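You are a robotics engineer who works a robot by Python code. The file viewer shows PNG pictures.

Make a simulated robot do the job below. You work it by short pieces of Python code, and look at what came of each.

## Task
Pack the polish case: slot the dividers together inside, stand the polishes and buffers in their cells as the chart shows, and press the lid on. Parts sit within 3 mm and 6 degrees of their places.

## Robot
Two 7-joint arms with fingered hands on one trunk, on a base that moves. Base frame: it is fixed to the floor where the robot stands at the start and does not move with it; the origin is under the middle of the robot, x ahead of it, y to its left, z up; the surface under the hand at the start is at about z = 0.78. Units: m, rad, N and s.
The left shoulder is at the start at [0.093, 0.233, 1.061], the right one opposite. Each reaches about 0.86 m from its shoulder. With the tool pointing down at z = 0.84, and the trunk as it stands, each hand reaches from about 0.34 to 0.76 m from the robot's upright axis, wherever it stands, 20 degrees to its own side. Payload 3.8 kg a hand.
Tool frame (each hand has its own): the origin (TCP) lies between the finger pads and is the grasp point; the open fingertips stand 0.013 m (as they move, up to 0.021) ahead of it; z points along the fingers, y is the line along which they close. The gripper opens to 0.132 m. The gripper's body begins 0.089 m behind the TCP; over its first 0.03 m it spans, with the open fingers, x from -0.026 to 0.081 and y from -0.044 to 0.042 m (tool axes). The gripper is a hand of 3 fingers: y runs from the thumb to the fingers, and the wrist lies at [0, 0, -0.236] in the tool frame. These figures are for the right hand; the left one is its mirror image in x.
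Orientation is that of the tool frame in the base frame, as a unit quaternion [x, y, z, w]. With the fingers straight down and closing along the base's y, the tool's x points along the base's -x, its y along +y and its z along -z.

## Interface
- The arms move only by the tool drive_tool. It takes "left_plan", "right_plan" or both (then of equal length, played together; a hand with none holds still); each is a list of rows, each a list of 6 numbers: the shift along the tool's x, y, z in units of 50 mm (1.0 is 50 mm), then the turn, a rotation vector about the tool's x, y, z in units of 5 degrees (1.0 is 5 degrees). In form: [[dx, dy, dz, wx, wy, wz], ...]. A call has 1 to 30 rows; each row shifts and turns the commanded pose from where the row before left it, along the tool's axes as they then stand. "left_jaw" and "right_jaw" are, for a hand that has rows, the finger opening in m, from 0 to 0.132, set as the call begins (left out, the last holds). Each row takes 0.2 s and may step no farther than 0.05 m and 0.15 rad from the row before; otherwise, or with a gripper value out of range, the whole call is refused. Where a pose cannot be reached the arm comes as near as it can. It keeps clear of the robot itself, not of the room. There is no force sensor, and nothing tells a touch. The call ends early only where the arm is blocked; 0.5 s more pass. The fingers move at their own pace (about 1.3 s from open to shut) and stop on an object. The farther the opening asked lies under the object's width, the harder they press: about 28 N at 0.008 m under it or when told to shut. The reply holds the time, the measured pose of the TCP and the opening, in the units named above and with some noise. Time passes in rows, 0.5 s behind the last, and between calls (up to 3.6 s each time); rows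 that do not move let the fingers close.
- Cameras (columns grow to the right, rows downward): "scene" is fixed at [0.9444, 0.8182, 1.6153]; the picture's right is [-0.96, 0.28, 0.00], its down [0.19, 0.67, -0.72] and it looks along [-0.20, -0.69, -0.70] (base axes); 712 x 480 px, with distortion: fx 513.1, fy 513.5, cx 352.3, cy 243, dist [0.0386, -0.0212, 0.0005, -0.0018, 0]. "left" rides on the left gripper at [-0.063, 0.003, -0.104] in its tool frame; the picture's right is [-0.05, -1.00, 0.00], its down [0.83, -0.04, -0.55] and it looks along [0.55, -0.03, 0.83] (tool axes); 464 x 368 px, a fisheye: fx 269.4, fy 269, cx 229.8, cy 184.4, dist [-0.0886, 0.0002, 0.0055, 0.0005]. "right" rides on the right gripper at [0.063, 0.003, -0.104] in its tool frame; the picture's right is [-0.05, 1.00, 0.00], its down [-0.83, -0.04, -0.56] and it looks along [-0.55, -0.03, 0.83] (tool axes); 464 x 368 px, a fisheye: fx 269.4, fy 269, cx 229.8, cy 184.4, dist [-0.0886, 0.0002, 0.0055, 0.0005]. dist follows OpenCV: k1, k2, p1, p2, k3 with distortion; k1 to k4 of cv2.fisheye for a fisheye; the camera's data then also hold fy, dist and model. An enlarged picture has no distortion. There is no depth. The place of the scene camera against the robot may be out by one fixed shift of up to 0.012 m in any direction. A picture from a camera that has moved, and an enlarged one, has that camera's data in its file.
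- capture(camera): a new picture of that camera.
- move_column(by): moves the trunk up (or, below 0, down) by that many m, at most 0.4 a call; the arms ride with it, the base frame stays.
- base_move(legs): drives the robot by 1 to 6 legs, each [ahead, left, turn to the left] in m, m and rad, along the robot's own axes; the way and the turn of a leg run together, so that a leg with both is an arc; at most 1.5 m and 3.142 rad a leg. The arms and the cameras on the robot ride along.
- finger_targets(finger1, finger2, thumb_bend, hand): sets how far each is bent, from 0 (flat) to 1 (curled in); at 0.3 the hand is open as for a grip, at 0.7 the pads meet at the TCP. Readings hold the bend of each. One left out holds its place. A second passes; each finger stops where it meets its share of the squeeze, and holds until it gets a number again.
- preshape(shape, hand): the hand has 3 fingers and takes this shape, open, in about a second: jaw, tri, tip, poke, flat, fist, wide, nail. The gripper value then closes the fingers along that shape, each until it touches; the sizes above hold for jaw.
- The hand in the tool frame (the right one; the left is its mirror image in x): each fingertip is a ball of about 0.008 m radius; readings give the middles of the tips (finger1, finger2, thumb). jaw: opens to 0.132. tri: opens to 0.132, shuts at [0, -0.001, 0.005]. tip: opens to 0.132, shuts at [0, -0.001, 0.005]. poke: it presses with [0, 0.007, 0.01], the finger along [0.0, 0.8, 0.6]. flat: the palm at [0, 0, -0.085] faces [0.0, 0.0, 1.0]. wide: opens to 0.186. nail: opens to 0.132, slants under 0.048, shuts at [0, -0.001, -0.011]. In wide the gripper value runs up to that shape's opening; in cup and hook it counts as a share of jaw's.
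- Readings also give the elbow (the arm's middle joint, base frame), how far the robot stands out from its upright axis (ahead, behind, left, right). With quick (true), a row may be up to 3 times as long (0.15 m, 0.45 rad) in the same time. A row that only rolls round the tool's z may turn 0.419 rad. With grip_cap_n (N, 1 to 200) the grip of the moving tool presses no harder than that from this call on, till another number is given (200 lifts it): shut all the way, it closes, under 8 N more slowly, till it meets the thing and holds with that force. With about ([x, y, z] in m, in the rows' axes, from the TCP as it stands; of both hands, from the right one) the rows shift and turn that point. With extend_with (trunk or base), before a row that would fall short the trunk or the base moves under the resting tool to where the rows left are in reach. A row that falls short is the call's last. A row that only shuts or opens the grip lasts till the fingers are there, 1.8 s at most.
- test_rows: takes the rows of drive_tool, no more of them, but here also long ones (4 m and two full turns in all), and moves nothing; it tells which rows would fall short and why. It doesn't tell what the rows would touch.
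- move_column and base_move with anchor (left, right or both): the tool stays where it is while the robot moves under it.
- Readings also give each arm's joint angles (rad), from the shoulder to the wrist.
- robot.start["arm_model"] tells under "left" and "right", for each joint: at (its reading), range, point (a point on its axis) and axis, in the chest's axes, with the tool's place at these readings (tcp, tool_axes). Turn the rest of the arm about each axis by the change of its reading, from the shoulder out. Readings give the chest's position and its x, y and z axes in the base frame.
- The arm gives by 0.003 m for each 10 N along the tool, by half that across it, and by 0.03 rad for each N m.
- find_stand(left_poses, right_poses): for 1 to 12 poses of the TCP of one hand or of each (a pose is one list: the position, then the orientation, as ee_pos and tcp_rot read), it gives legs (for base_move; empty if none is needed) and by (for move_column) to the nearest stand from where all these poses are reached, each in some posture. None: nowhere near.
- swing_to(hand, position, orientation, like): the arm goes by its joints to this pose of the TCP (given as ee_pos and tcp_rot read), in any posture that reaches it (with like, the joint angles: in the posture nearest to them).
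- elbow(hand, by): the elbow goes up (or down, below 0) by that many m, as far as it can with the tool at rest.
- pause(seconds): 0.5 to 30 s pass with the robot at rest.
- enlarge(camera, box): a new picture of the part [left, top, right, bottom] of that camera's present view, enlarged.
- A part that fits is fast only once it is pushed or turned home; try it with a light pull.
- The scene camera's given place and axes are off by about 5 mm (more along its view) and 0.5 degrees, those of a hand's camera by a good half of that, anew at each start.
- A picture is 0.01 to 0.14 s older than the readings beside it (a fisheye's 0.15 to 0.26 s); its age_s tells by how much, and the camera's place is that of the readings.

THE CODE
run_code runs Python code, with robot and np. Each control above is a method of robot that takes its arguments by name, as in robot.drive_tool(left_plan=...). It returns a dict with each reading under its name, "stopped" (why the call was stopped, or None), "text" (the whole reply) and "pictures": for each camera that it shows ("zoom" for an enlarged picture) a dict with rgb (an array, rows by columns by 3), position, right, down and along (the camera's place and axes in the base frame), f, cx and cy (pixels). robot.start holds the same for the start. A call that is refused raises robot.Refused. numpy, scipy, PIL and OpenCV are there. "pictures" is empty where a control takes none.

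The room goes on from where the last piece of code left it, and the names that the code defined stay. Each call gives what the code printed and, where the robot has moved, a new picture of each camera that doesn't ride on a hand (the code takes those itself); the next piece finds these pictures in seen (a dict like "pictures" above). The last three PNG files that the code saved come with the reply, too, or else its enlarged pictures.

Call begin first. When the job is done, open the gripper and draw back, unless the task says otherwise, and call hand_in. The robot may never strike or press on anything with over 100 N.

Request:
begin()

```text
The code runs in /workdir/runs/start0.
t: 0.0
left_ee_pos: [0.4648, 0.1957, 1.0847]
left_tcp_rot: [-0.001, 1.0, 0.001, 0.0]
left_finger_gap: 0.1318
left_shape: jaw
left_bend: [0.3, 0.3, 0.3]
left_fingertips: [[-0.0119, 0.0748, 0.004], [0.0118, 0.0745, 0.0043], [-0.0004, -0.0749, 0.0039]]
left_joint angles: [2.325, 1.239, -1.075, 1.688, -1.126, 2.011, -0.452]
left_elbow: [0.3236, 0.421, 1.1822]
right_ee_pos: [0.2864, -0.1024, 1.0882]
right_tcp_rot: [0.0, 1.0, 0.0, 0.0]
right_finger_gap: 0.1319
right_shape: jaw
right_bend: [0.3, 0.3, 0.3]
right_fingertips: [[0.011, 0.0745, 0.005], [-0.0122, 0.074, 0.0049], [0.0001, -0.0754, 0.0038]]
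right_joint angles: [2.297, 0.96, -0.663, 2.131, 2.339, -2.007, 0.405]
right_elbow: [0.3659, -0.3511, 1.1794]
trunk travel left (down, up): [-0.35, 0.132]
robot x, y, heading: [-0.0018, 0.0017, 0.006]
stands out: [0.553, 0.28, 0.493, 0.424]
chest position: [0.0474, -0.0002, 1.0491]
chest axes: [[0.874, 0.0, -0.4859], [0.0, 1.0, 0.0], [0.4859, 0.0, 0.874]]
at 0 s; pictures: scene
```

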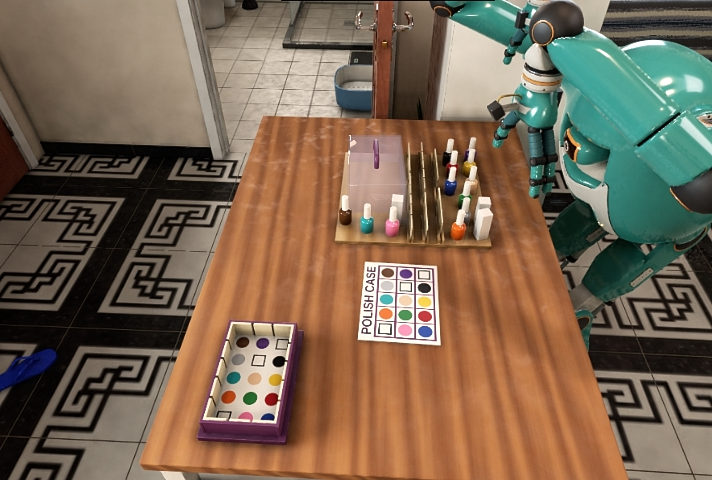

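```python
print(robot.start.keys())
print(robot.start['text'] if 'text' in robot.start else '')
from PIL import Image
def save(p,name):
    Image.fromarray(p['rgb']).save(name)
r=robot.enlarge(camera='scene',box=[325,120,505,255]); save(r['pictures']['zoom'],'a.png'); print({k:v for k,v in r['pictures']['zoom'].items() if k!='rgb'}, r['pictures']['zoom']['rgb'].shape)
r=robot.enlarge(camera='scene',box=[340,250,460,355]); save(r['pictures']['zoom'],'b.png')
r=robot.enlarge(camera='scene',box=[170,305,330,455]); save(r['pictures']['zoom'],'c.png')
print(robot.start['arm_model'])
print({k:v for k,v in robot.start['pictures']['scene'].items() if k!='rgb'})
```

```text
dict_keys(['stopped', 'text', 't', 'left_ee_pos', 'left_tcp_rot', 'left_finger_gap', 'left_shape', 'left_bend', 'left_fingertips', 'left_joint angles', 'left_elbow', 'right_ee_pos', 'right_tcp_rot', 'right_finger_gap', 'right_shape', 'right_bend', 'right_fingertips', 'right_joint angles', 'right_elbow', 'trunk travel left (down, up)', 'robot x, y, heading', 'stands out', 'chest position', 'chest axes', 'pictures', 'arm_model'])
t: 0.0
left_ee_pos: [0.4648, 0.1957, 1.0847]
left_tcp_rot: [-0.001, 1.0, 0.001, 0.0]
left_finger_gap: 0.1318
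left_shape: jaw
left_bend: [0.3, 0.3, 0.3]
left_fingertips: [[-0.0119, 0.0748, 0.004], [0.0118, 0.0745, 0.0043], [-0.0004, -0.0749, 0.0039]]
left_joint angles: [2.325, 1.239, -1.075, 1.688, -1.126, 2.011, -0.452]
left_elbow: [0.3236, 0.421, 1.1822]
right_ee_pos: [0.2864, -0.1024, 1.0882]
right_tcp_rot: [0.0, 1.0, 0.0, 0.0]
right_finger_gap: 0.1319
right_shape: jaw
right_bend: [0.3, 0.3, 0.3]
right_fingertips: [[0.011, 0.0745, 0.005], [-0.0122, 0.074, 0.0049], [0.0001, -0.0754, 0.0038]]
right_joint angles: [2.297, 0.96, -0.663, 2.131, 2.339, -2.007, 0.405]
right_elbow: [0.3659, -0.3511, 1.1794]
trunk travel left (down, up): [-0.35, 0.132]
robot x, y, heading: [-0.0018, 0.0017, 0.006]
stands out: [0.553, 0.28, 0.493, 0.424]
chest position: [0.0474, -0.0002, 1.0491]
chest axes: [[0.874, 0.0, -0.4859], [0.0, 1.0, 0.0], [0.4859, 0.0, 0.874]]
{'position': array([0.9444, 0.8182, 1.6153]), 'right': array([-0.9602,  0.2794,  0.    ]), 'down': array([ 0.1949,  0.67  , -0.7163]), 'along': array([-0.2001, -0.6878, -0.6978]), 'f': 1832.9, 'cx': 132.4, 'cy': 438.2, 'age_s': 0.076} (481, 712, 3)
{'left': {'at': [2.32478, 1.23918, -1.07442, 1.68808, -1.12626, 2.00992, -0.45239], 'range': [[-1.15192, 2.96706], [-0.40143, 2.56563], [-2.56563, 2.56563], [0.03491, 2.51327], [-2.86234, 2.86234], [-2.00713, 2.00713], [-3.00197, 3.00197]], 'point': [[0.02, 0.1739, 0.0], [0.0349, 0.2328, 0.0328], [0.0765, 0.2958, 0.0932], [0.1793, 0.4209, 0.2532], [0.2059, 0.36, 0.3276], [0.2342, 0.1954, 0.4419], [0.2609, 0.1954, 0.3938]], 'axis': [[0.0, -0.9553, -0.2955], [-0.6845, -0.2154, 0.6964], [-0.4304, -0.6516, -0.6246], [0.8821, -0.1569, -0.4442], [-0.1397, 0.8134, -0.5648], [0.7855, 0.4383, 0.4369], [-0.4863, 0.0005, 0.8738]], 'slides': [False, False, False, False, False, False, False], 'tcp': [0.3491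, 0.1953, 0.2353], 'tool_axes': [[-0.8738, -0.0014, -0.4863], [-0.0009, 1.0, -0.0011], [0.4863, -0.0005, -0.8738]]}, 'right': {'at': [2.2965, 0.96028, -0.66305, 2.13035, 2.33874, -2.00695, 0.40544], 'range': [[-1.15192, 2.96706], [-0.40143, 2.56563], [-2.56563, 2.56563], [0.03491, 2.51327], [-2.86234, 2.86234], [-2.00713, 2.00713], [-3.00197, 3.00197]], 'point': [[0.02, -0.1739, 0.0], [0.0353, -0.2329, 0.0324], [0.0924, -0.2746, 0.0984], [0.2186, -0.3508, 0.2718], [0.1804, -0.2711, 0.3179], [0.0757, -0.1025, 0.3577], [0.1024, -0.1025, 0.3096]], 'axis': [[0.0, -0.9553, 0.2955], [0.6637, -0.2211, -0.7146], [0.5908, -0.4311, 0.682], [-0.7701, -0.5534, 0.3174], [-0.5175, 0.8329, 0.1964], [0.8033, 0.3938, 0.4468], [0.4858, 0.0007, -0.8741]], 'slides': [False, False, False, False, False, False, False], 'tcp': [0.1905, -0.1024, 0.1511], 'tool_axes': [[-0.8741, 0.0007, -0.4858], [0.0003, 1.0, 0.001], [0.4858, 0.0007, -0.8741]]}}
{'position': array([0.9444, 0.8182, 1.6153]), 'right': array([-0.9602,  0.2794,  0.    ]), 'down': array([ 0.1949,  0.67  , -0.7163]), 'along': array([-0.2001, -0.6878, -0.6978]), 'f': 513.1, 'cx': 352.3, 'cy': 243.0, 'fy': 513.5, 'dist': array([ 0.0386, -0.0212,  0.0005, -0.0018,  0.    ]), 'model': 'radial', 'age_s': 0.076}
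at 0 s; pictures: a.png, b.png, c.png
```

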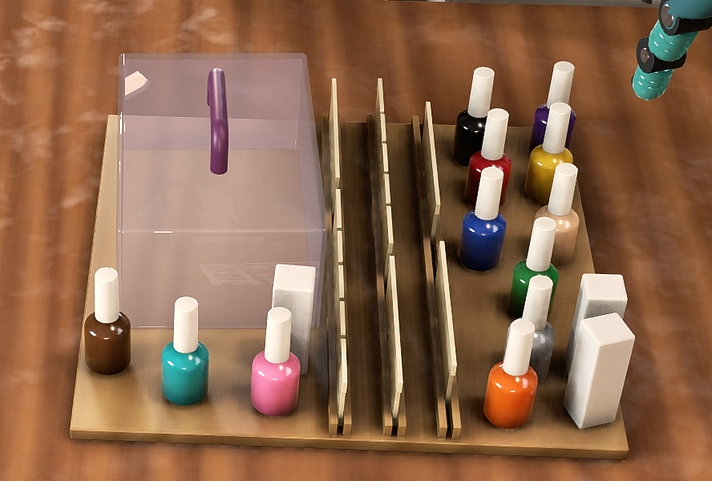

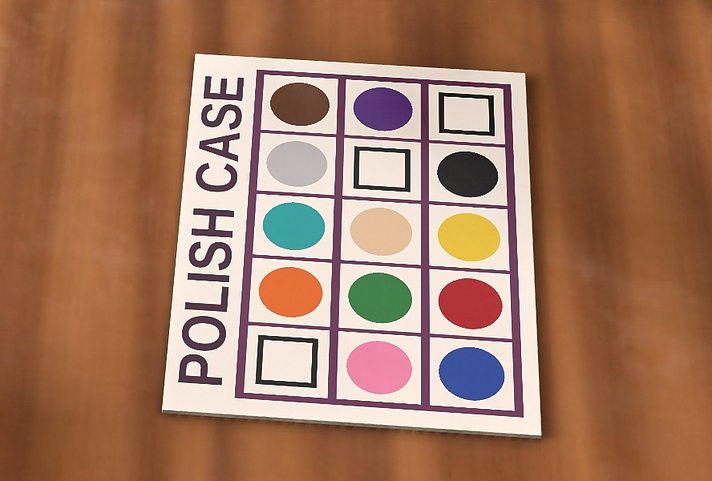

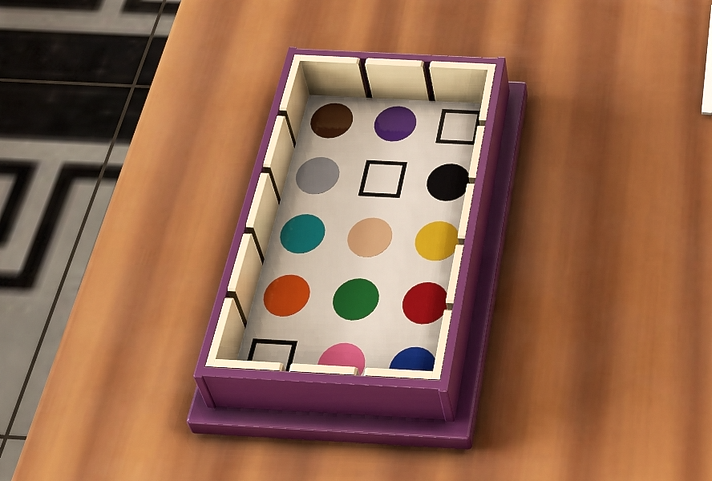

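```python
import cv2, time
from scipy.spatial.transform import Rotation as R
np.set_printoptions(precision=4,suppress=True,linewidth=160)
def ray(p,u,v):
    f=p['f']; fy=p.get('fy',f)
    if p.get('dist') is not None and 'model' in p:
        K=np.array([[f,0,p['cx']],[0,fy,p['cy']],[0,0,1.]])
        pt=np.array([[[u,v]]],float)
        if p['model']=='radial': x,y=cv2.undistortPoints(pt,K,np.array(p['dist']))[0,0]
        else: x,y=cv2.fisheye.undistortPoints(pt,K,np.array(p['dist'])[:4])[0,0]
    else:
        x=(u-p['cx'])/f; y=(v-p['cy'])/fy
    d=x*np.array(p['right'])+y*np.array(p['down'])+np.array(p['along'])
    return np.array(p['position']),d/np.linalg.norm(d)
def hit(p,u,v,z):
    o,d=ray(p,u,v); return o+d*(z-o[2])/d[2]
def proj(p,X):
    X=np.atleast_2d(np.array(X,float))-np.array(p['position'])
    M=np.array([p['right'],p['down'],p['along']]).T
    c=np.linalg.solve(M,X.T).T
    f=p['f']; fy=p.get('fy',f)
    K=np.array([[f,0,p['cx']],[0,fy,p['cy']],[0,0,1.]])
    if p.get('dist') is not None and 'model' in p:
        if p['model']=='radial': return cv2.projectPoints(c.reshape(-1,1,3),np.zeros(3),np.zeros(3),K,np.array(p['dist']))[0].reshape(-1,2)
        return cv2.fisheye.projectPoints(c.reshape(-1,1,3),np.zeros(3),np.zeros(3),K,np.array(p['dist'])[:4])[0].reshape(-1,2)
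    return np.c_[f*c[:,0]/c[:,2]+p['cx'],fy*c[:,1]/c[:,2]+p['cy']]
def tri(obs):
    A=np.zeros((3,3));b=np.zeros(3);rs=[]
    for p,u,v in obs:
        o,d=ray(p,u,v);P=np.eye(3)-np.outer(d,d);A+=P;b+=P@o;rs.append((o,P))
    X=np.linalg.solve(A,b)
    return X,[round(float(np.linalg.norm(P@(X-o))),4) for o,P in rs]
S0=robot.start['pictures']['scene']
for n,(u,v) in dict(t1=(263,117),t2=(141,464),t3=(515,122),t4=(628,478),tray1=(335,241),tray2=(492,247),tray3=(470,155),tray4=(346,153),case1=(198,440),case2=(286,444),case3=(304,331),ch1=(359,340),ch2=(441,346),ch3=(437,266),ch4=(365,262)).items():
    print(n,hit(S0,u,v,0.78))
for i,b in enumerate([[395,130,455,250],[430,130,505,250],[330,125,420,245]]):
    r=robot.enlarge(camera='scene',box=b); save(r['pictures']['zoom'],f'z{i}.png')
```

```text
t1 [ 0.8143 -0.6202  0.78  ]
t2 [1.1716 0.3876 0.78  ]
t3 [ 0.078  -0.3753  0.78  ]
t4 [0.4353 0.6248 0.78  ]
tray1 [ 0.7419 -0.0229  0.78  ]
tray2 [0.3985 0.0977 0.78  ]
tray3 [ 0.2861 -0.254   0.78  ]
tray4 [ 0.6197 -0.3617  0.78  ]
case1 [1.0819 0.3736 0.78  ]
case2 [0.9432 0.4219 0.78  ]
case3 [0.8664 0.2078 0.78  ]
ch1 [0.768  0.2588 0.78  ]
ch2 [0.6198 0.3162 0.78  ]
ch3 [0.544  0.1181 0.78  ]
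ch4 [0.6945 0.0616 0.78  ]
at 0 s; pictures: z0.png, z1.png, z2.png
```

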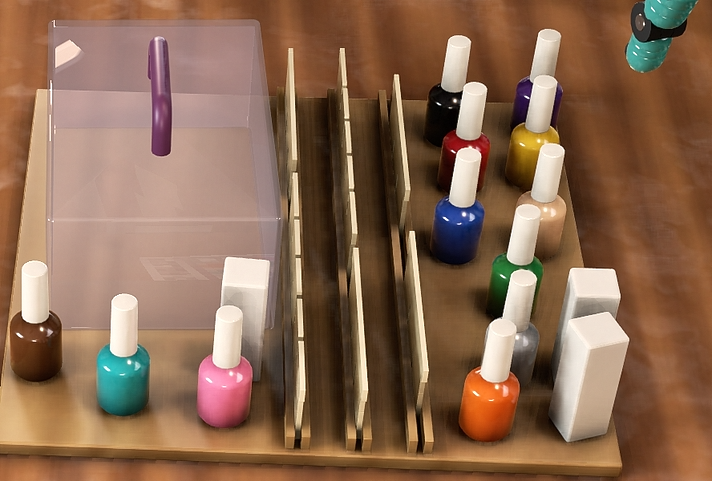

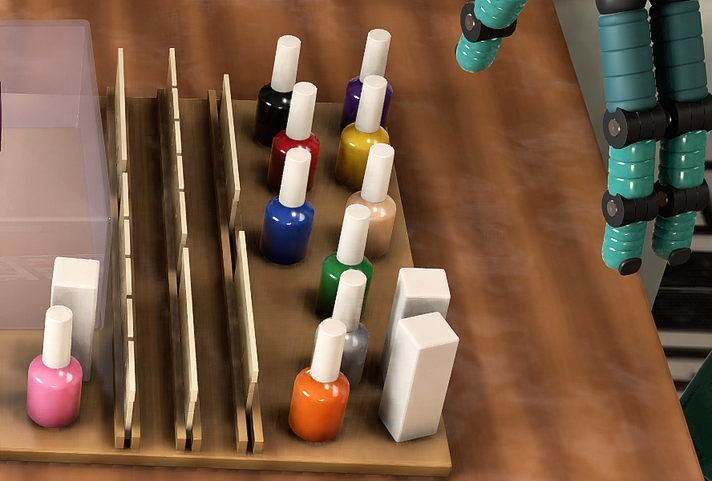

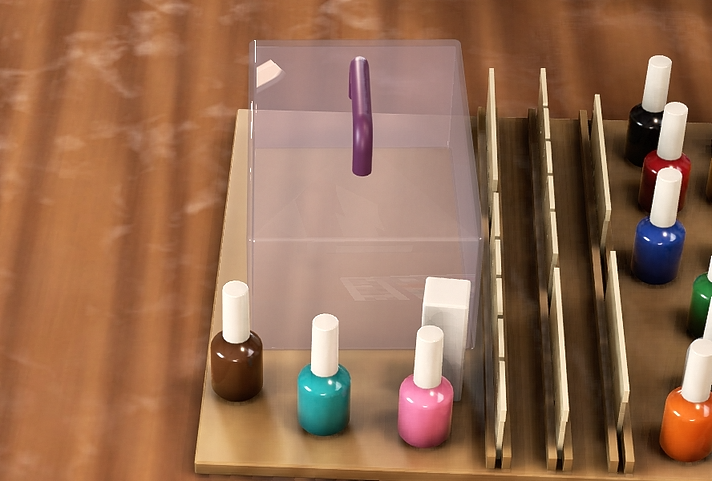

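```python
r=robot.capture(camera='left'); L0=r['pictures']['left']; save(L0,'l.png'); print({k:v for k,v in L0.items() if k!='rgb'}); print(r['text'])
r=robot.capture(camera='right'); R0=r['pictures']['right']; save(R0,'r.png')
r=robot.enlarge(camera='scene',box=[430,0,712,400]); save(r['pictures']['zoom'],'z.png')
print(r.keys())
```

```text
{'position': array([0.5289, 0.1976, 1.1886]), 'right': array([ 0.053 , -0.9986, -0.0008]), 'down': array([-0.8302, -0.0446,  0.5557]), 'along': array([-0.555 , -0.0288, -0.8314]), 'f': 269.4, 'cx': 229.8, 'cy': 184.4, 'fy': 269.0, 'dist': array([-0.0886,  0.0002,  0.0055,  0.0005]), 'model': 'fisheye', 'age_s': 0.232}
taken
dict_keys(['stopped', 'text', '1.21 times; it has an f, cx and cy of its own', 'pictures'])
at 0 s; pictures: l.png, r.png, z.png
```

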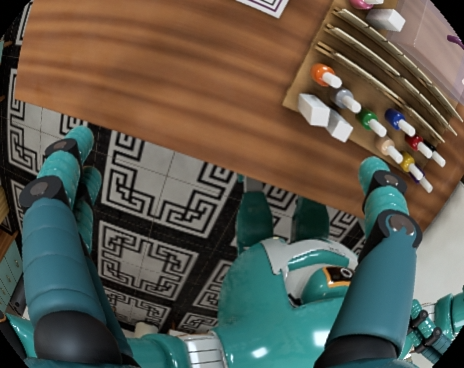

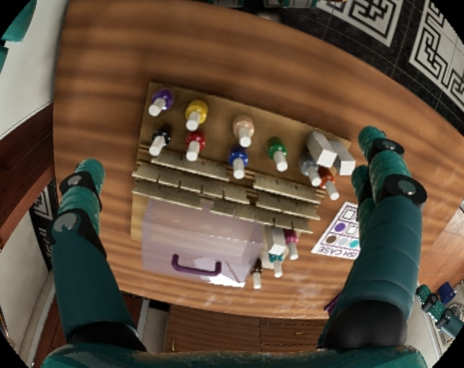

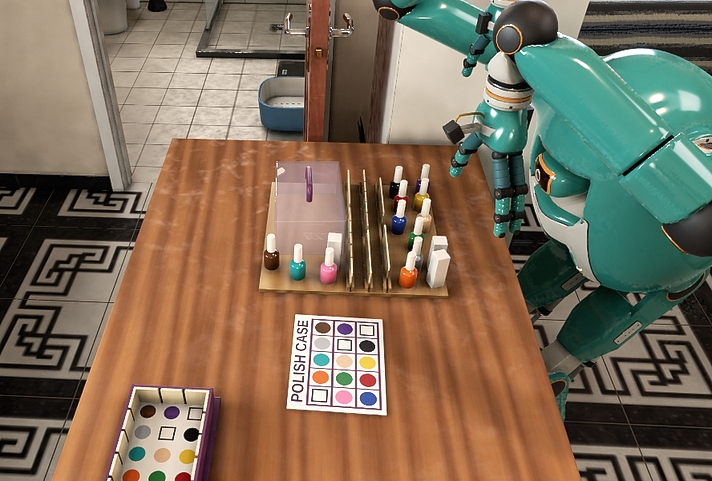

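```python
r=robot.enlarge(camera='right',box=[125,135,335,250]); Z1=r['pictures']['zoom']; save(Z1,'z1.png'); print({k:v for k,v in Z1.items() if k!='rgb'},Z1['rgb'].shape)
r=robot.enlarge(camera='right',box=[125,140,235,225]); Z2=r['pictures']['zoom']; save(Z2,'z2.png')
r=robot.enlarge(camera='right',box=[220,160,330,245]); Z3=r['pictures']['zoom']; save(Z3,'z3.png')
```

```text
{'position': array([ 0.2245, -0.0986,  1.192 ]), 'right': array([0.0515, 0.9987, 0.0022]), 'down': array([ 0.8303, -0.044 ,  0.5555]), 'along': array([ 0.5549, -0.0268, -0.8315]), 'f': 540.2, 'cx': 231.2, 'cy': 213.2, 'age_s': 0.235} (464, 464, 3)
at 0 s; pictures: z1.png, z2.png, z3.png
```

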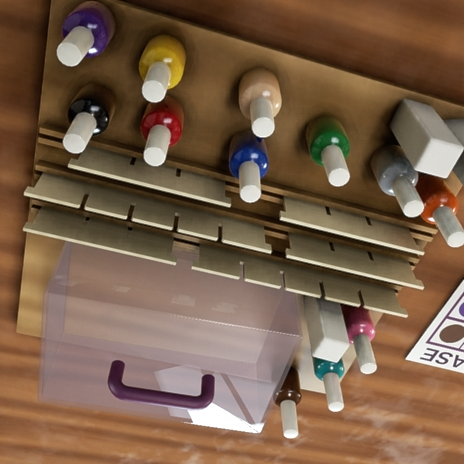

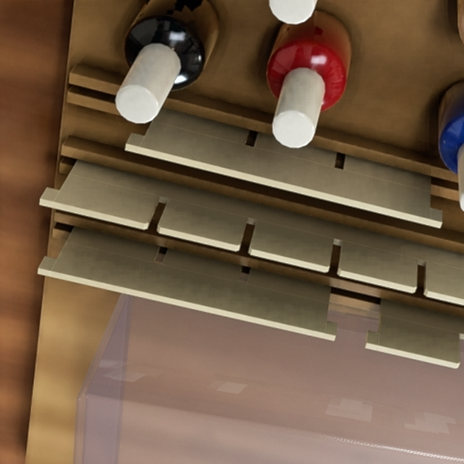

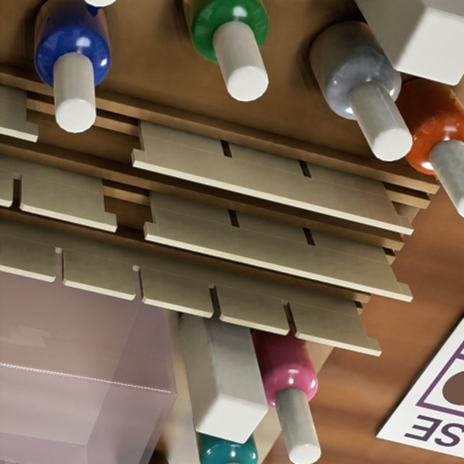

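```python
TH=np.radians(-19.5)
RT=R.from_euler('z',TH).as_matrix()
def W(u,v,z): return RT@np.array([u,v,z],float)
def T(p): return RT.T@np.array(p,float)
def down(psi,tilt=None):
    # psi in degrees, table frame
    return R.from_euler('z',TH+np.radians(psi))*R.from_quat([0,1,0,0])
def pose(u,v,z,psi): return list(W(u,v,z))+list(down(psi).as_quat())
def fs(**k):
    try:
        r=robot.find_stand(**k); return r['text']
    except robot.Refused as e: return 'REF '+str(e)
print(fs(left_poses=[pose(0.86,0.68,0.86,0)]))
print(fs(left_poses=[pose(0.86,0.68,0.86,0),pose(0.86,0.68,0.95,0),pose(0.38,-0.1,0.86,0)]))
print(fs(left_poses=[pose(0.82,0.6,0.83,90),pose(0.5,0.1,0.83,90)]))
print(fs(left_poses=[pose(0.82,0.6,0.83,-90),pose(0.5,0.1,0.83,-90)]))
print(fs(left_poses=[pose(0.82,0.6,0.83,0)]))
for d in [0.7,0.75,0.8,0.85,0.9,0.95,1.0]:
    print(d,fs(left_poses=[[d*np.cos(.35),d*np.sin(.35),0.86,0,1,0,0]]))
```

```text
legs: [[0.225, 0.375, 0.0], [0.0, 0.0, -1.047]]
by: 0.0
legs: None
by: None
legs: [[0.225, 0.375, 0.0], [0.0, 0.0, -1.047]]
by: 0.0
legs: [[0.225, 0.375, 0.0], [0.0, 0.0, -1.047]]
by: 0.0
legs: [[0.225, 0.375, 0.0], [0.0, 0.0, -1.047]]
by: 0.0
0.7 legs: [[0.075, 0.0, 0.0]]
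by: 0.0
0.75 legs: [[0.075, 0.0, 0.0], [0.0, 0.0, -0.262]]
by: 0.0
0.8 legs: [[0.075, 0.0, 0.0], [0.0, 0.0, -0.524]]
by: 0.0
0.85 legs: [[0.15, 0.225, 0.0], [0.0, 0.0, -0.524]]
by: 0.0
0.9 legs: [[0.15, 0.225, 0.0], [0.0, 0.0, -0.524]]
by: 0.0
0.95 legs: [[0.15, 0.225, 0.0], [0.0, 0.0, -1.047]]
by: 0.0
1.0 legs: [[0.225, 0.375, 0.0], [0.0, 0.0, -1.047]]
by: 0.0
at 0 s; pictures: scene
```

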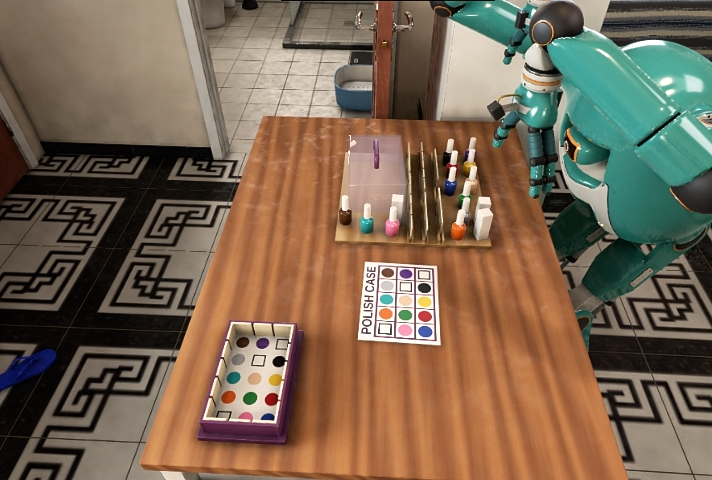

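```python
ST=dict(robot.start)
def upd(r):
    for k,v in r.items():
        if k not in('pictures','text'): ST[k]=v
    if r.get('stopped'): print('STOPPED:',r['stopped'])
    return r
def cur(h): return np.array(ST[h+'_ee_pos'],float),R.from_quat(ST[h+'_tcp_rot'])
def mkrows(p0,r0,p1,r1,step=0.03,astep=0.1,n=None):
    rv=(r0.inv()*r1).as_rotvec(); d=np.array(p1)-p0
    if n is None: n=max(1,int(np.ceil(np.linalg.norm(d)/step-1e-6)),int(np.ceil(np.linalg.norm(rv)/astep-1e-6)))
    rows=[];r=r0
    for i in range(n):
        rows.append(list(r.inv().apply(d/n)/0.05)+list(rv/n/np.radians(5)))
        r=r*R.from_rotvec(rv/n)
    return [[float(x) for x in row] for row in rows]
def drive(h,rows,jaw=None,**k):
    r=None
    for i in range(0,len(rows),30):
        a={h+'_plan':rows[i:i+30]}
        if jaw is not None and i==0: a[h+'_jaw']=float(jaw)
        r=upd(robot.drive_tool(**a,**k))
        if r.get('stopped'): break
    return r
def go(h,p=None,rot=None,step=0.03,astep=0.1,jaw=None,**k):
    p0,r0=cur(h)
    p=p0 if p is None else np.array(p,float); rot=r0 if rot is None else rot
    r=drive(h,mkrows(p0,r0,p,rot,step,astep),jaw,**k)
    p2,r2=cur(h); e=np.linalg.norm(p2-p); ea=(r2.inv()*rot).magnitude()
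    if e>0.004 or ea>0.03: print('go: off by',T(p2-p),ea)
    return r
def info(h):
    p,r=cur(h); m=RT.T@r.as_matrix()
    print(h,'T',T(p),'yaw',round(np.degrees(np.arctan2(-m[0,1],m[1,1])),2),'z',m[:,2],'gap',ST[h+'_finger_gap'],'q',ST[h+'_joint angles'])
def body():
    print({k:ST[k] for k in ['t','robot x, y, heading','stands out','chest position','chest axes','trunk travel left (down, up)']})
t0=time.time()
r=upd(robot.move_column(by=-0.04)); body(); info('left'); info('right'); print(time.time()-t0)
print(T(hit(L0,255,178,0.02)),T(hit(L0,312,198,0.02)), T(hit(L0,15,100,0.78)), T(hit(L0,240,175,0.78)))
```

```text
{'t': 1.1, 'robot x, y, heading': [-0.0018, 0.0017, 0.006], 'stands out': [0.553, 0.287, 0.496, 0.42], 'chest position': [0.0524, 0.0001, 1.0122], 'chest axes': [[0.8501, 0.0, -0.5265], [0.0, 1.0, 0.0], [0.5265, 0.0, 0.8501]], 'trunk travel left (down, up)': [-0.31, 0.172]}
left T [0.3734 0.339  1.0455] yaw 19.61 z [ 0.0019  0.0007 -1.    ] gap 0.1318 q [2.368, 1.26, -1.068, 1.723, -1.117, 2.009, -0.428]
right T [ 0.3033 -0.0012  1.0492] yaw 19.5 z [ 0.  0. -1.] gap 0.1319 q [2.339, 0.955, -0.651, 2.15, 2.349, -2.009, 0.442]
2.4031355381011963
[-0.2027 -0.0405  0.02  ] [-0.1967 -0.3991  0.02  ] [0.2046 0.7634 0.78  ] [0.2059 0.2494 0.78  ]
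at 1 s; pictures: scene
```

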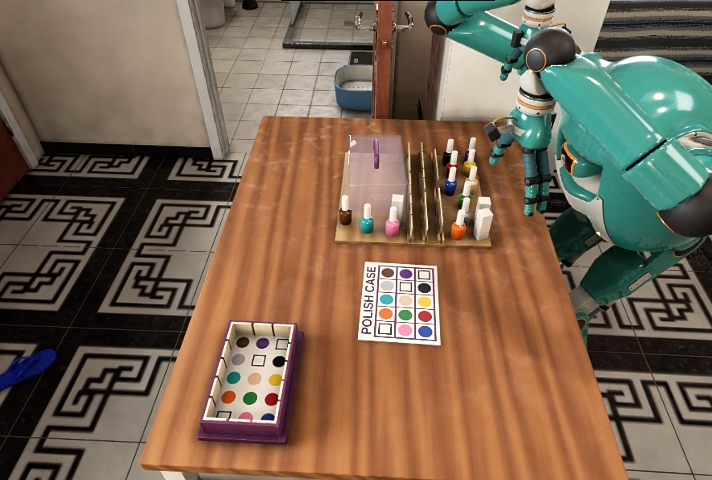

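```python
upd(robot.move_column(by=0.04))
def test(h,p,rot,step=0.03,astep=0.1):
    p0,r0=cur(h); rows=mkrows(p0,r0,p,rot,step,astep)
    if len(rows)>30: rows=mkrows(p0,r0,p,rot,n=30)
    return robot.test_rows(**{h+'_plan':rows})['text']
print(test('left',W(0.4,0.6,1.08),down(-60)))
print(test('left',W(0.4,0.6,1.08),down(-90)))
P=[];Q=[]
for i in range(8):
    r=upd(robot.pause(seconds=0.5)); P.append(r['left_ee_pos']);Q.append(r['left_tcp_rot'])
print(np.std(P,0),np.std(Q,0)); print(r['text'])
```

```text
every row is in reach
left fingertips at the last pose, as now bent (base frame): [[0.652, 0.435, 1.076], [0.647, 0.458, 1.076], [0.503, 0.419, 1.077]]
left hand would fall short: row 19, 20 (row 19: joint 6, 7 at its end (1 is at the shoulder); short by 0.013 m and 0.087 rad; another posture of the arm reaches the last pose; with extend_with the robot looks for a place from which the rows are in reach)
left fingertips at the last pose, as now bent (base frame): [[0.643, 0.398, 1.076], [0.651, 0.42, 1.076], [0.506, 0.458, 1.077]]
[0.0001 0.0005 0.0003] [0. 0. 0. 0.]
t: 6.3
left_ee_pos: [0.4662, 0.1957, 1.0857]
left_tcp_rot: [0.0, 1.0, 0.001, 0.001]
left_finger_gap: 0.1318
left_shape: jaw
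left_bend: [0.3, 0.3, 0.3]
left_fingertips: [[-0.0119, 0.0748, 0.004], [0.0118, 0.0745, 0.0043], [-0.0004, -0.0749, 0.0039]]
left_joint angles: [2.332, 1.239, -1.077, 1.686, -1.124, 2.011, -0.454]
left_elbow: [0.3269, 0.4214, 1.1826]
right_ee_pos: [0.2869, -0.1022, 1.0891]
right_tcp_rot: [0.0, 1.0, 0.001, 0.0]
right_finger_gap: 0.1319
right_shape: jaw
right_bend: [0.3, 0.3, 0.3]
right_fingertips: [[0.011, 0.0745, 0.005], [-0.0122, 0.074, 0.0049], [0.0001, -0.0754, 0.0038]]
right_joint angles: [2.297, 0.955, -0.658, 2.126, 2.339, -2.012, 0.408]
right_elbow: [0.3725, -0.3464, 1.1797]
trunk travel left (down, up): [-0.35, 0.132]
robot x, y, heading: [-0.0018, 0.0017, 0.006]
stands out: [0.553, 0.28, 0.493, 0.422]
chest position: [0.0467, -0.0, 1.0463]
chest axes: [[0.8732, 0.0, -0.4873], [0.0, 1.0, 0.0], [0.4873, 0.0, 0.8732]]
at 6 s; pictures: scene
```

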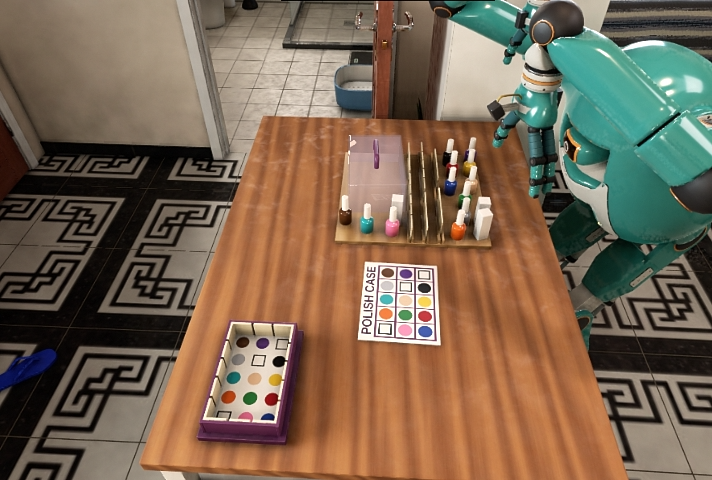

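```python
def cap(c,name=None):
    p=robot.capture(camera=c)['pictures'][c]
    if name: Image.fromarray(p['rgb']).resize((928,736),Image.LANCZOS).save(name) if c!='scene' else save(p,name)
    return p
rot=down(-70)*R.from_euler('y',25,degrees=True)
print(test('left',W(0.4,0.62,1.08),rot))
go('left',W(0.4,0.62,1.08),rot); info('left')
La=cap('left','a.png')
rot=down(-110)*R.from_euler('y',30,degrees=True)
t=test('left',W(0.45,0.62,1.08),rot);print(t)
if t.startswith('every'):
    go('left',W(0.45,0.62,1.08),rot); info('left'); Lb=cap('left','b.png')
```

```text
every row is in reach
left fingertips at the last pose, as now bent (base frame): [[0.658, 0.443, 1.069], [0.658, 0.464, 1.079], [0.509, 0.452, 1.075]]
left T [0.3987 0.619  1.0789] yaw -70.19 z [-0.1462  0.3937 -0.9075] gap 0.1318 q [2.583, 1.281, -1.819, 1.124, -1.566, 1.916, -2.916]
left hand would fall short: row 3, 4, 5, 6, 7, 8 (row 3: joint 7 at its end (1 is at the shoulder); short by 0.006 m and 0.087 rad; another posture of the arm reaches the last pose; with extend_with the robot looks for a place from which the rows are in reach)
left fingertips at the last pose, as now bent (base frame): [[0.685, 0.382, 1.07], [0.698, 0.398, 1.082], [0.576, 0.484, 1.076]]
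at 10 s; pictures: scene, a.png
```

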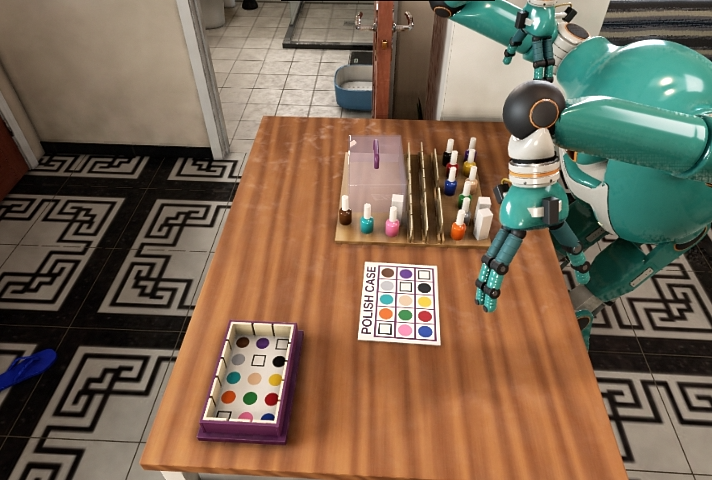

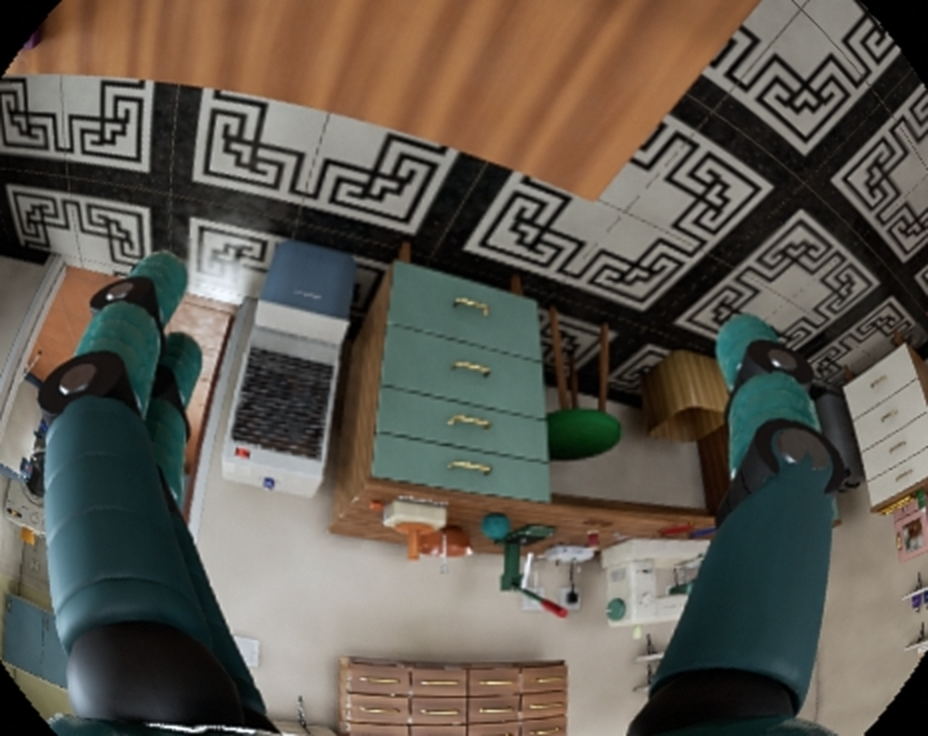

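```python
for n,(u,v,z) in dict(corner=(597,200,.78),edge=(20,75,.78),edge2=(755,2,.78),leg1=(405,240,0),leg2=(516,276,0),cooler1=(283,240,0),cooler2=(355,255,0),stool1=(553,306,0),stool2=(605,323,0),basket=(680,350,0),dresser=(897,333,0),door=(55,257,0)).items():
    print(n,T(hit(La,u/2,v/2,z)))
```

```text
corner [0.2109 0.7636 0.78  ]
edge [0.7938 0.7622 0.78  ]
edge2 [0.2122 0.5127 0.78  ]
leg1 [0.1695 1.6504 0.    ]
leg2 [-0.211   1.6654  0.    ]
cooler1 [0.5337 1.7826 0.    ]
cooler2 [0.2963 1.7718 0.    ]
stool1 [-0.4007  1.7513  0.    ]
stool2 [-0.6285  1.7541  0.    ]
basket [-1.0329  1.7644  0.    ]
dresser [-2.119   1.0647  0.    ]
door [1.5251 2.1403 0.    ]
at 10 s; pictures: none, as the robot has not moved
```

```python
def zoom_at(c,pts,name=None,margin=4,minw=78):
    p=robot.capture(camera=c)['pictures'][c]
    uv=proj(fix(p,c),pts); lo=uv.min(0)-margin; hi=uv.max(0)+margin
    H,Wd=p['rgb'].shape[:2]
    ctr=(lo+hi)/2; s=np.maximum(hi-lo,minw)/2
    b=[max(0,ctr[0]-s[0]),max(0,ctr[1]-s[1]),min(Wd,ctr[0]+s[0]),min(H,ctr[1]+s[1])]
    z=robot.enlarge(camera=c,box=[int(round(x)) for x in b])['pictures']['zoom']; z['cam']=c
    if name: big(z,name)
    return z
def big(z,name,s=None):
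    im=Image.fromarray(z['rgb'] if isinstance(z,dict) else z)
    s=s or (1.7 if im.width<500 else 1)
    im.resize((int(im.width*s),int(im.height*s)),Image.LANCZOS).save(name)
CAL={'left':np.zeros(6),'right':np.zeros(6),'scene':np.zeros(6)}
def fix(p,c=None,d=None):
    c=c or p['cam']; d=CAL[c] if d is None else d
    M=np.array([p['right'],p['down'],p['along']]).T
    U_,_,Vt=np.linalg.svd(M); M=U_@Vt
    M2=M@R.from_rotvec(d[3:]).as_matrix()
    q=dict(p); q['position']=np.array(p['position'])+M@d[:3]; q['right'],q['down'],q['along']=M2.T
    return q
def ortho(p,u0,u1,v0,v1,z,res=0.00025):
    us=np.arange(u1,u0,-res); vs=np.arange(v1,v0,-res)
    UU,VV=np.meshgrid(us,vs,indexing='ij')
    X=np.stack([UU,VV,np.full_like(UU,z)],-1).reshape(-1,3)@RT.T
    uv=proj(p,X).reshape(len(us),len(vs),2).astype(np.float32)
    return cv2.remap(p['rgb'],uv[...,0],uv[...,1],cv2.INTER_CUBIC)
go('left',W(0.52,0.40,0.95),down(20)); info('left')
robot.pause(seconds=0.5)
chart=[W(u,v,0.782) for u in(0.47,0.64) for v in (0.28,0.51)]
z=zoom_at('left',chart,'a.png'); print({k:v for k,v in z.items() if k!='rgb'})
big(ortho(z,0.46,0.66,0.27,0.52,0.782),'b.png'); cap('left','c.png')
```

```text
left T [0.5232 0.402  0.9504] yaw 20.53 z [ 0.0031  0.0032 -1.    ] gap 0.1318 q [2.374, 1.009, -1.71, 1.178, -1.164, 1.567, -0.925]
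{'position': array([0.6893, 0.2068, 1.0547]), 'right': array([ 0.0683, -0.9976, -0.001 ]), 'down': array([-0.832 , -0.0576,  0.5518]), 'along': array([-0.5506, -0.0369, -0.834 ]), 'f': 318.2, 'cx': 193.4, 'cy': 409.8, 'age_s': 0.24, 'cam': 'left'}
at 15 s; pictures: scene, a.png, b.png, c.png
```

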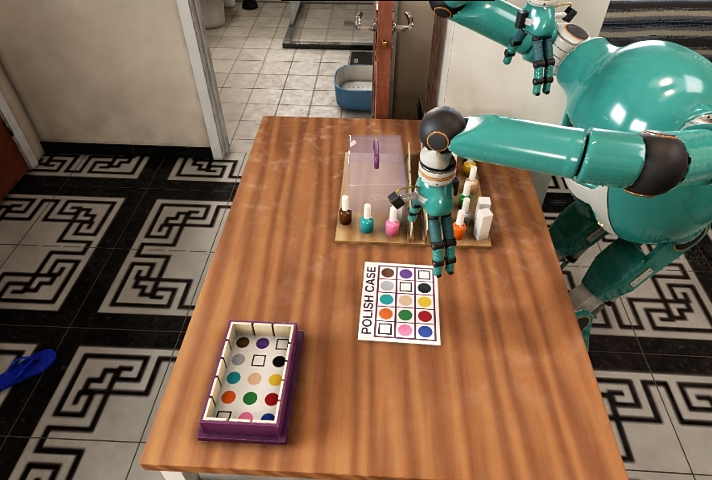

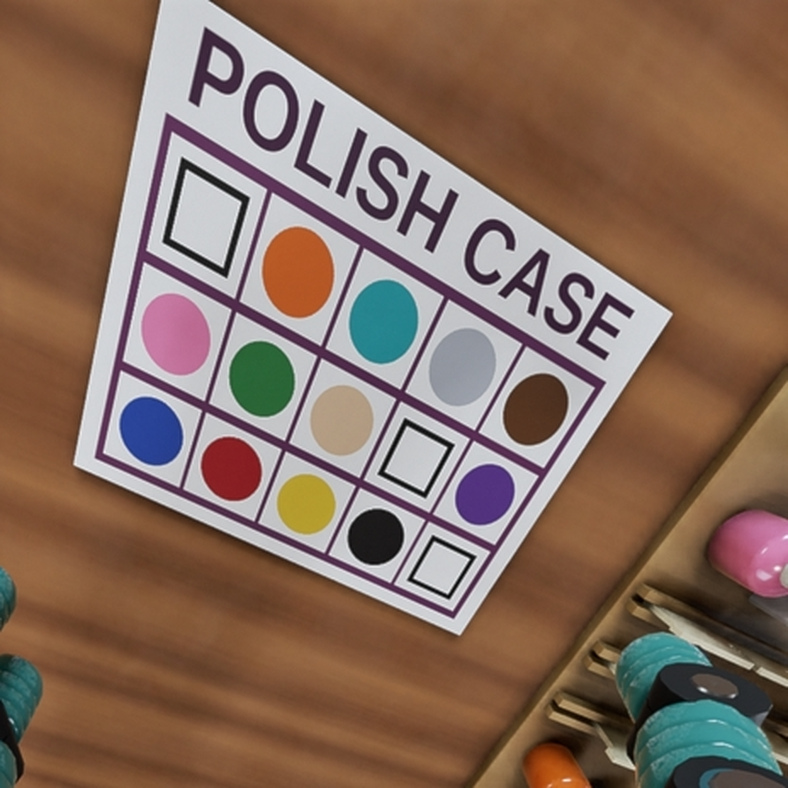

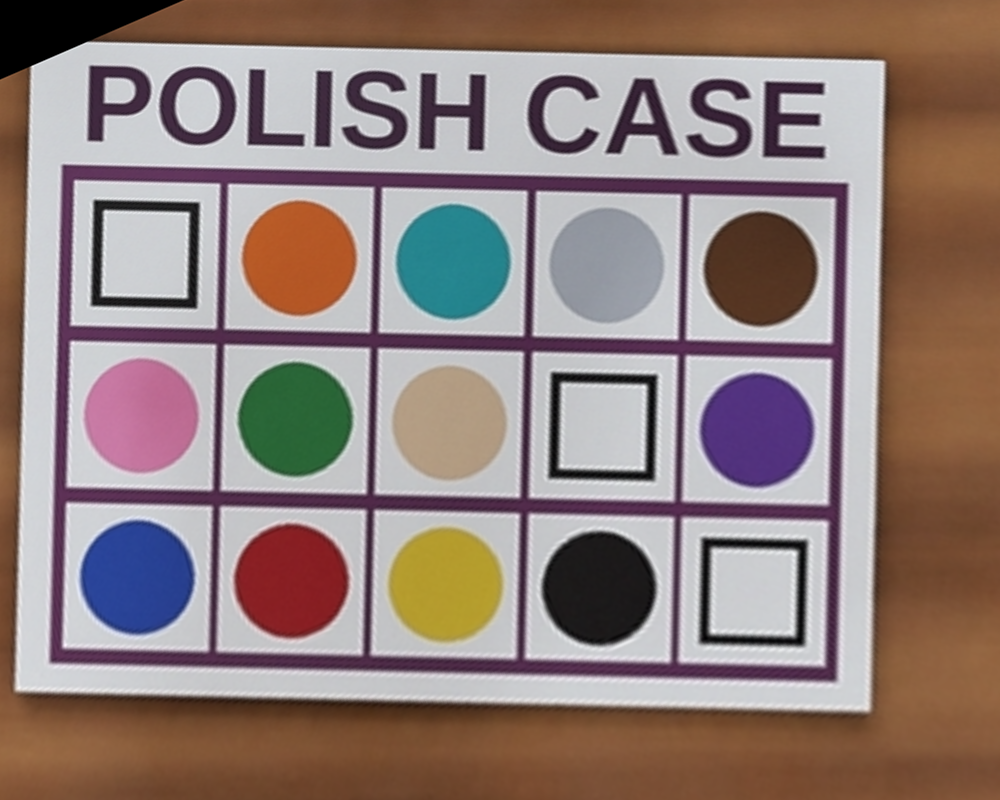

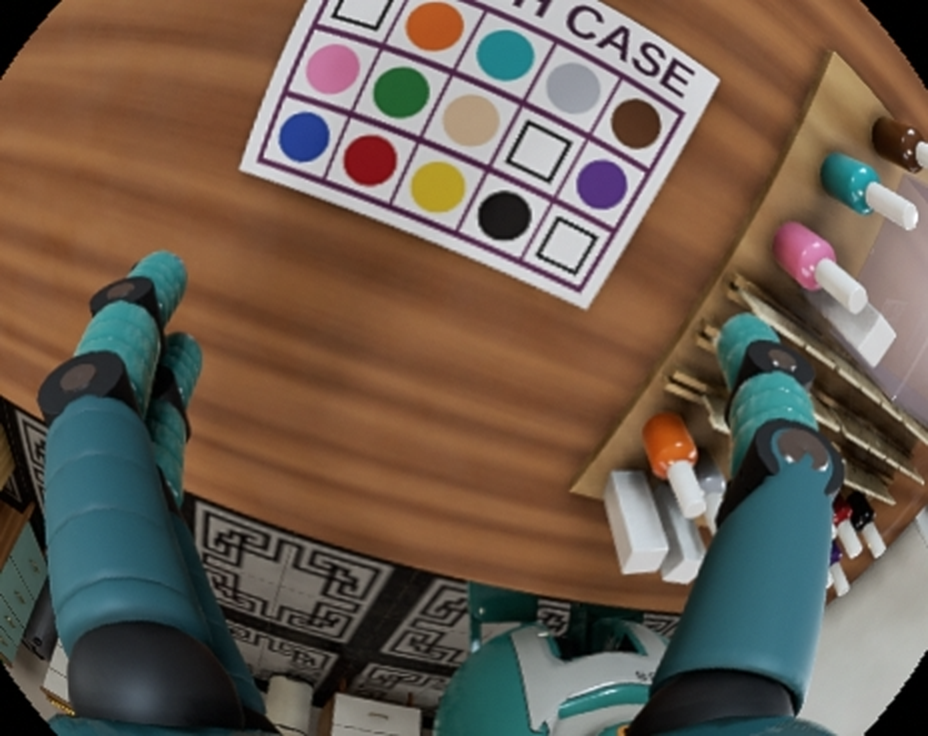

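```python
def dots_in(p,guess,z,rad=0.0143,res=0.00025):
    out={}
    H,Wd=p['rgb'].shape[:2]
    for k,(u,v) in guess.items():
        for it in range(2):
            m=rad+0.003
            uv=proj(p,[W(u+a*m,v+b*m,z) for a,b in((1,0),(-1,0),(0,1),(0,-1))])
            if uv.min()<1 or uv[:,0].max()>Wd-2 or uv[:,1].max()>H-2: u=None;break
            o=ortho(p,u-0.022,u+0.022,v-0.022,v+0.022,z,res).astype(float)
            o=cv2.GaussianBlur(o,(0,0),1.5)
            n=o.shape[0]//2; c=np.median(o[n-10:n+10,n-10:n+10].reshape(-1,3),0)
            ang=np.linspace(0,2*np.pi,72,endpoint=False); rr=np.arange(0.4*rad,rad+0.007,res/2)/res
            X=(n+np.outer(np.cos(ang),rr)).astype(np.float32);Y=(n+np.outer(np.sin(ang),rr)).astype(np.float32)
            pr=cv2.remap(o.astype(np.float32),X,Y,cv2.INTER_LINEAR)
            D=np.linalg.norm(pr-c,axis=2); pts=[]
            for i in range(len(ang)):
                G=np.gradient(D[i]); cand=np.where(G>0.5*G.max())[0]
                if len(cand)==0: continue
                j=cand[0]
                while j+1<len(G) and G[j+1]>G[j]: j+=1
                a,b=max(0,j-6),min(len(G),j+7); w=np.clip(G[a:b],0,None)
                if w.sum()<=0: continue
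                r_=(rr[a:b]*w).sum()/w.sum(); pts.append((n+r_*np.cos(ang[i]),n+r_*np.sin(ang[i])))
            pts=np.array(pts)
            if len(pts)<40: u=None;break
            keep=np.ones(len(pts),bool)
            for _ in range(4):
                A=np.c_[2*pts[keep],np.ones(keep.sum())]; s=np.linalg.lstsq(A,(pts[keep]**2).sum(1),rcond=None)[0]
                rr_=np.sqrt(s[2]+s[0]**2+s[1]**2); e=np.abs(np.linalg.norm(pts-s[:2],axis=1)-rr_); keep=e<max(1.2,2*np.median(e))
            u=u+0.022-s[1]*res; v=v+0.022-s[0]*res
        if u is None or np.median(e)>1.2 or abs(rr_*res-rad)>0.0015 or keep.sum()<55: continue
        out[k]=dict(uv=proj(p,W(u,v,z))[0],T=(u,v),r=rr_*res)
    return out
LAY=[['B','orange','teal','grey','brown'],['pink','green','beige','B','purple'],['blue','red','yellow','black','B']]
px=dict(orange=(299,258),teal=(453,261),grey=(607,265),brown=(761,268),pink=(141,415),green=(295,419),beige=(449,422),purple=(757,430),blue=(137,577),red=(291,580),yellow=(445,584),black=(599,587))
CG={k:(0.66-y*0.00025,0.52-x*0.00025) for k,(x,y) in px.items()}
d=dots_in(z,CG,0.782); print({k:(np.round(v['T'],4),round(v['r'],4)) for k,v in d.items()})
VIEWS={'left':[],'right':[]}
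grid=[W(u,v,0.782) for u in(0.49,0.62) for v in (0.30,0.51)]
def calview(h,psi,zz,tilt=0,back=0.03,ctr=(0.555,0.405)):
    rot=down(psi)*R.from_euler('y',tilt,degrees=True)
    look=down(psi).apply([1 if h=='left' else -1,0,0])
    p=W(ctr[0],ctr[1],zz)-look*back
    t=test(h,p,rot)
    if not t.startswith('every'): print(psi,t[:150]); return
    go(h,p,rot); upd(robot.pause(seconds=0.5))
    for i in range(2):
        z=zoom_at(h,grid); z['dots']=dots_in(fix(z),CG,0.782); VIEWS[h].append(z)
    print(psi,len(z['dots']),np.mean([np.array(v['T'])-CG[k] for k,v in z['dots'].items()],0),ST[h+'_joint angles'])
for a in [(20,0.96,0,0.03),(-20,0.96,0,0.05),(-60,0.96,0,0.03),(-50,1.02,-15,0.0),(20,1.0,-20,0.0),(60,0.96,0,0.05),(100,0.96,0,0.03),(140,0.96,0,0.06),(180,0.96,0,0.05),(180,0.90,0,0.05),(170,1.0,15,0.12),(120,1.0,-15,0.0)]:
    calview('left',*a)
```

```text
{'orange': (array([0.5956, 0.4453]), np.float64(0.0143)), 'teal': (array([0.5946, 0.4068]), np.float64(0.0143)), 'brown': (array([0.5929, 0.3299]), np.float64(0.0143)), 'pink': (array([0.5562, 0.4847]), np.float64(0.0143)), 'green': (array([0.5553, 0.4463]), np.float64(0.0143)), 'purple': (array([0.5525, 0.3308]), np.float64(0.0143)), 'blue': (array([0.5157, 0.4857]), np.float64(0.0143)), 'red': (array([0.5148, 0.4472]), np.float64(0.0143)), 'yellow': (array([0.5139, 0.4087]), np.float64(0.0143)), 'black': (array([0.513 , 0.3703]), np.float64(0.0142))}
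20 10 [-0.0014  0.0014] [2.33, 0.721, -1.691, 0.586, -1.171, 1.684, -1.216]
-20 10 [-0.0024  0.0008] [2.311, 0.508, -1.651, 0.246, -1.222, 1.747, -2.026]
-60 10 [-0.0006 -0.    ] [2.351, 0.792, -1.679, 0.841, -1.169, 1.637, -2.436]
-50 10 [-0.0024 -0.0009] [2.374, 1.026, -1.573, 0.976, -1.066, 1.571, -2.3]
20 10 [-0.0016  0.0004] [2.487, 1.112, -1.737, 1.407, -1.358, 1.339, -0.771]
60 10 [-0.0029  0.0018] [2.323, 0.709, -1.78, 0.454, -1.107, 1.691, -0.641]
100 10 [-0.0026  0.0016] [2.393, 0.899, -1.819, 0.874, -1.079, 1.592, 0.257]
140 10 [-0.0023 -0.0001] [2.494, 1.056, -1.944, 1.157, -1.033, 1.508, 1.026]
180 10 [-0.0027 -0.0006] [2.566, 1.028, -2.032, 1.26, -0.965, 1.442, 1.812]
180 10 [-0.0029 -0.0004] [2.513, 1.025, -2.084, 1.33, -0.981, 1.309, 1.834]
170 10 [-0.0021  0.0004] [2.648, 1.463, -1.895, 1.749, -1.166, 1.318, 1.798]
120 10 [-0.0037  0.0003] [2.445, 0.634, -1.866, 0.607, -1.208, 1.824, 0.583]
at 42 s; pictures: scene, 128_zoom.png, 133_zoom.png, 135_zoom.png
```

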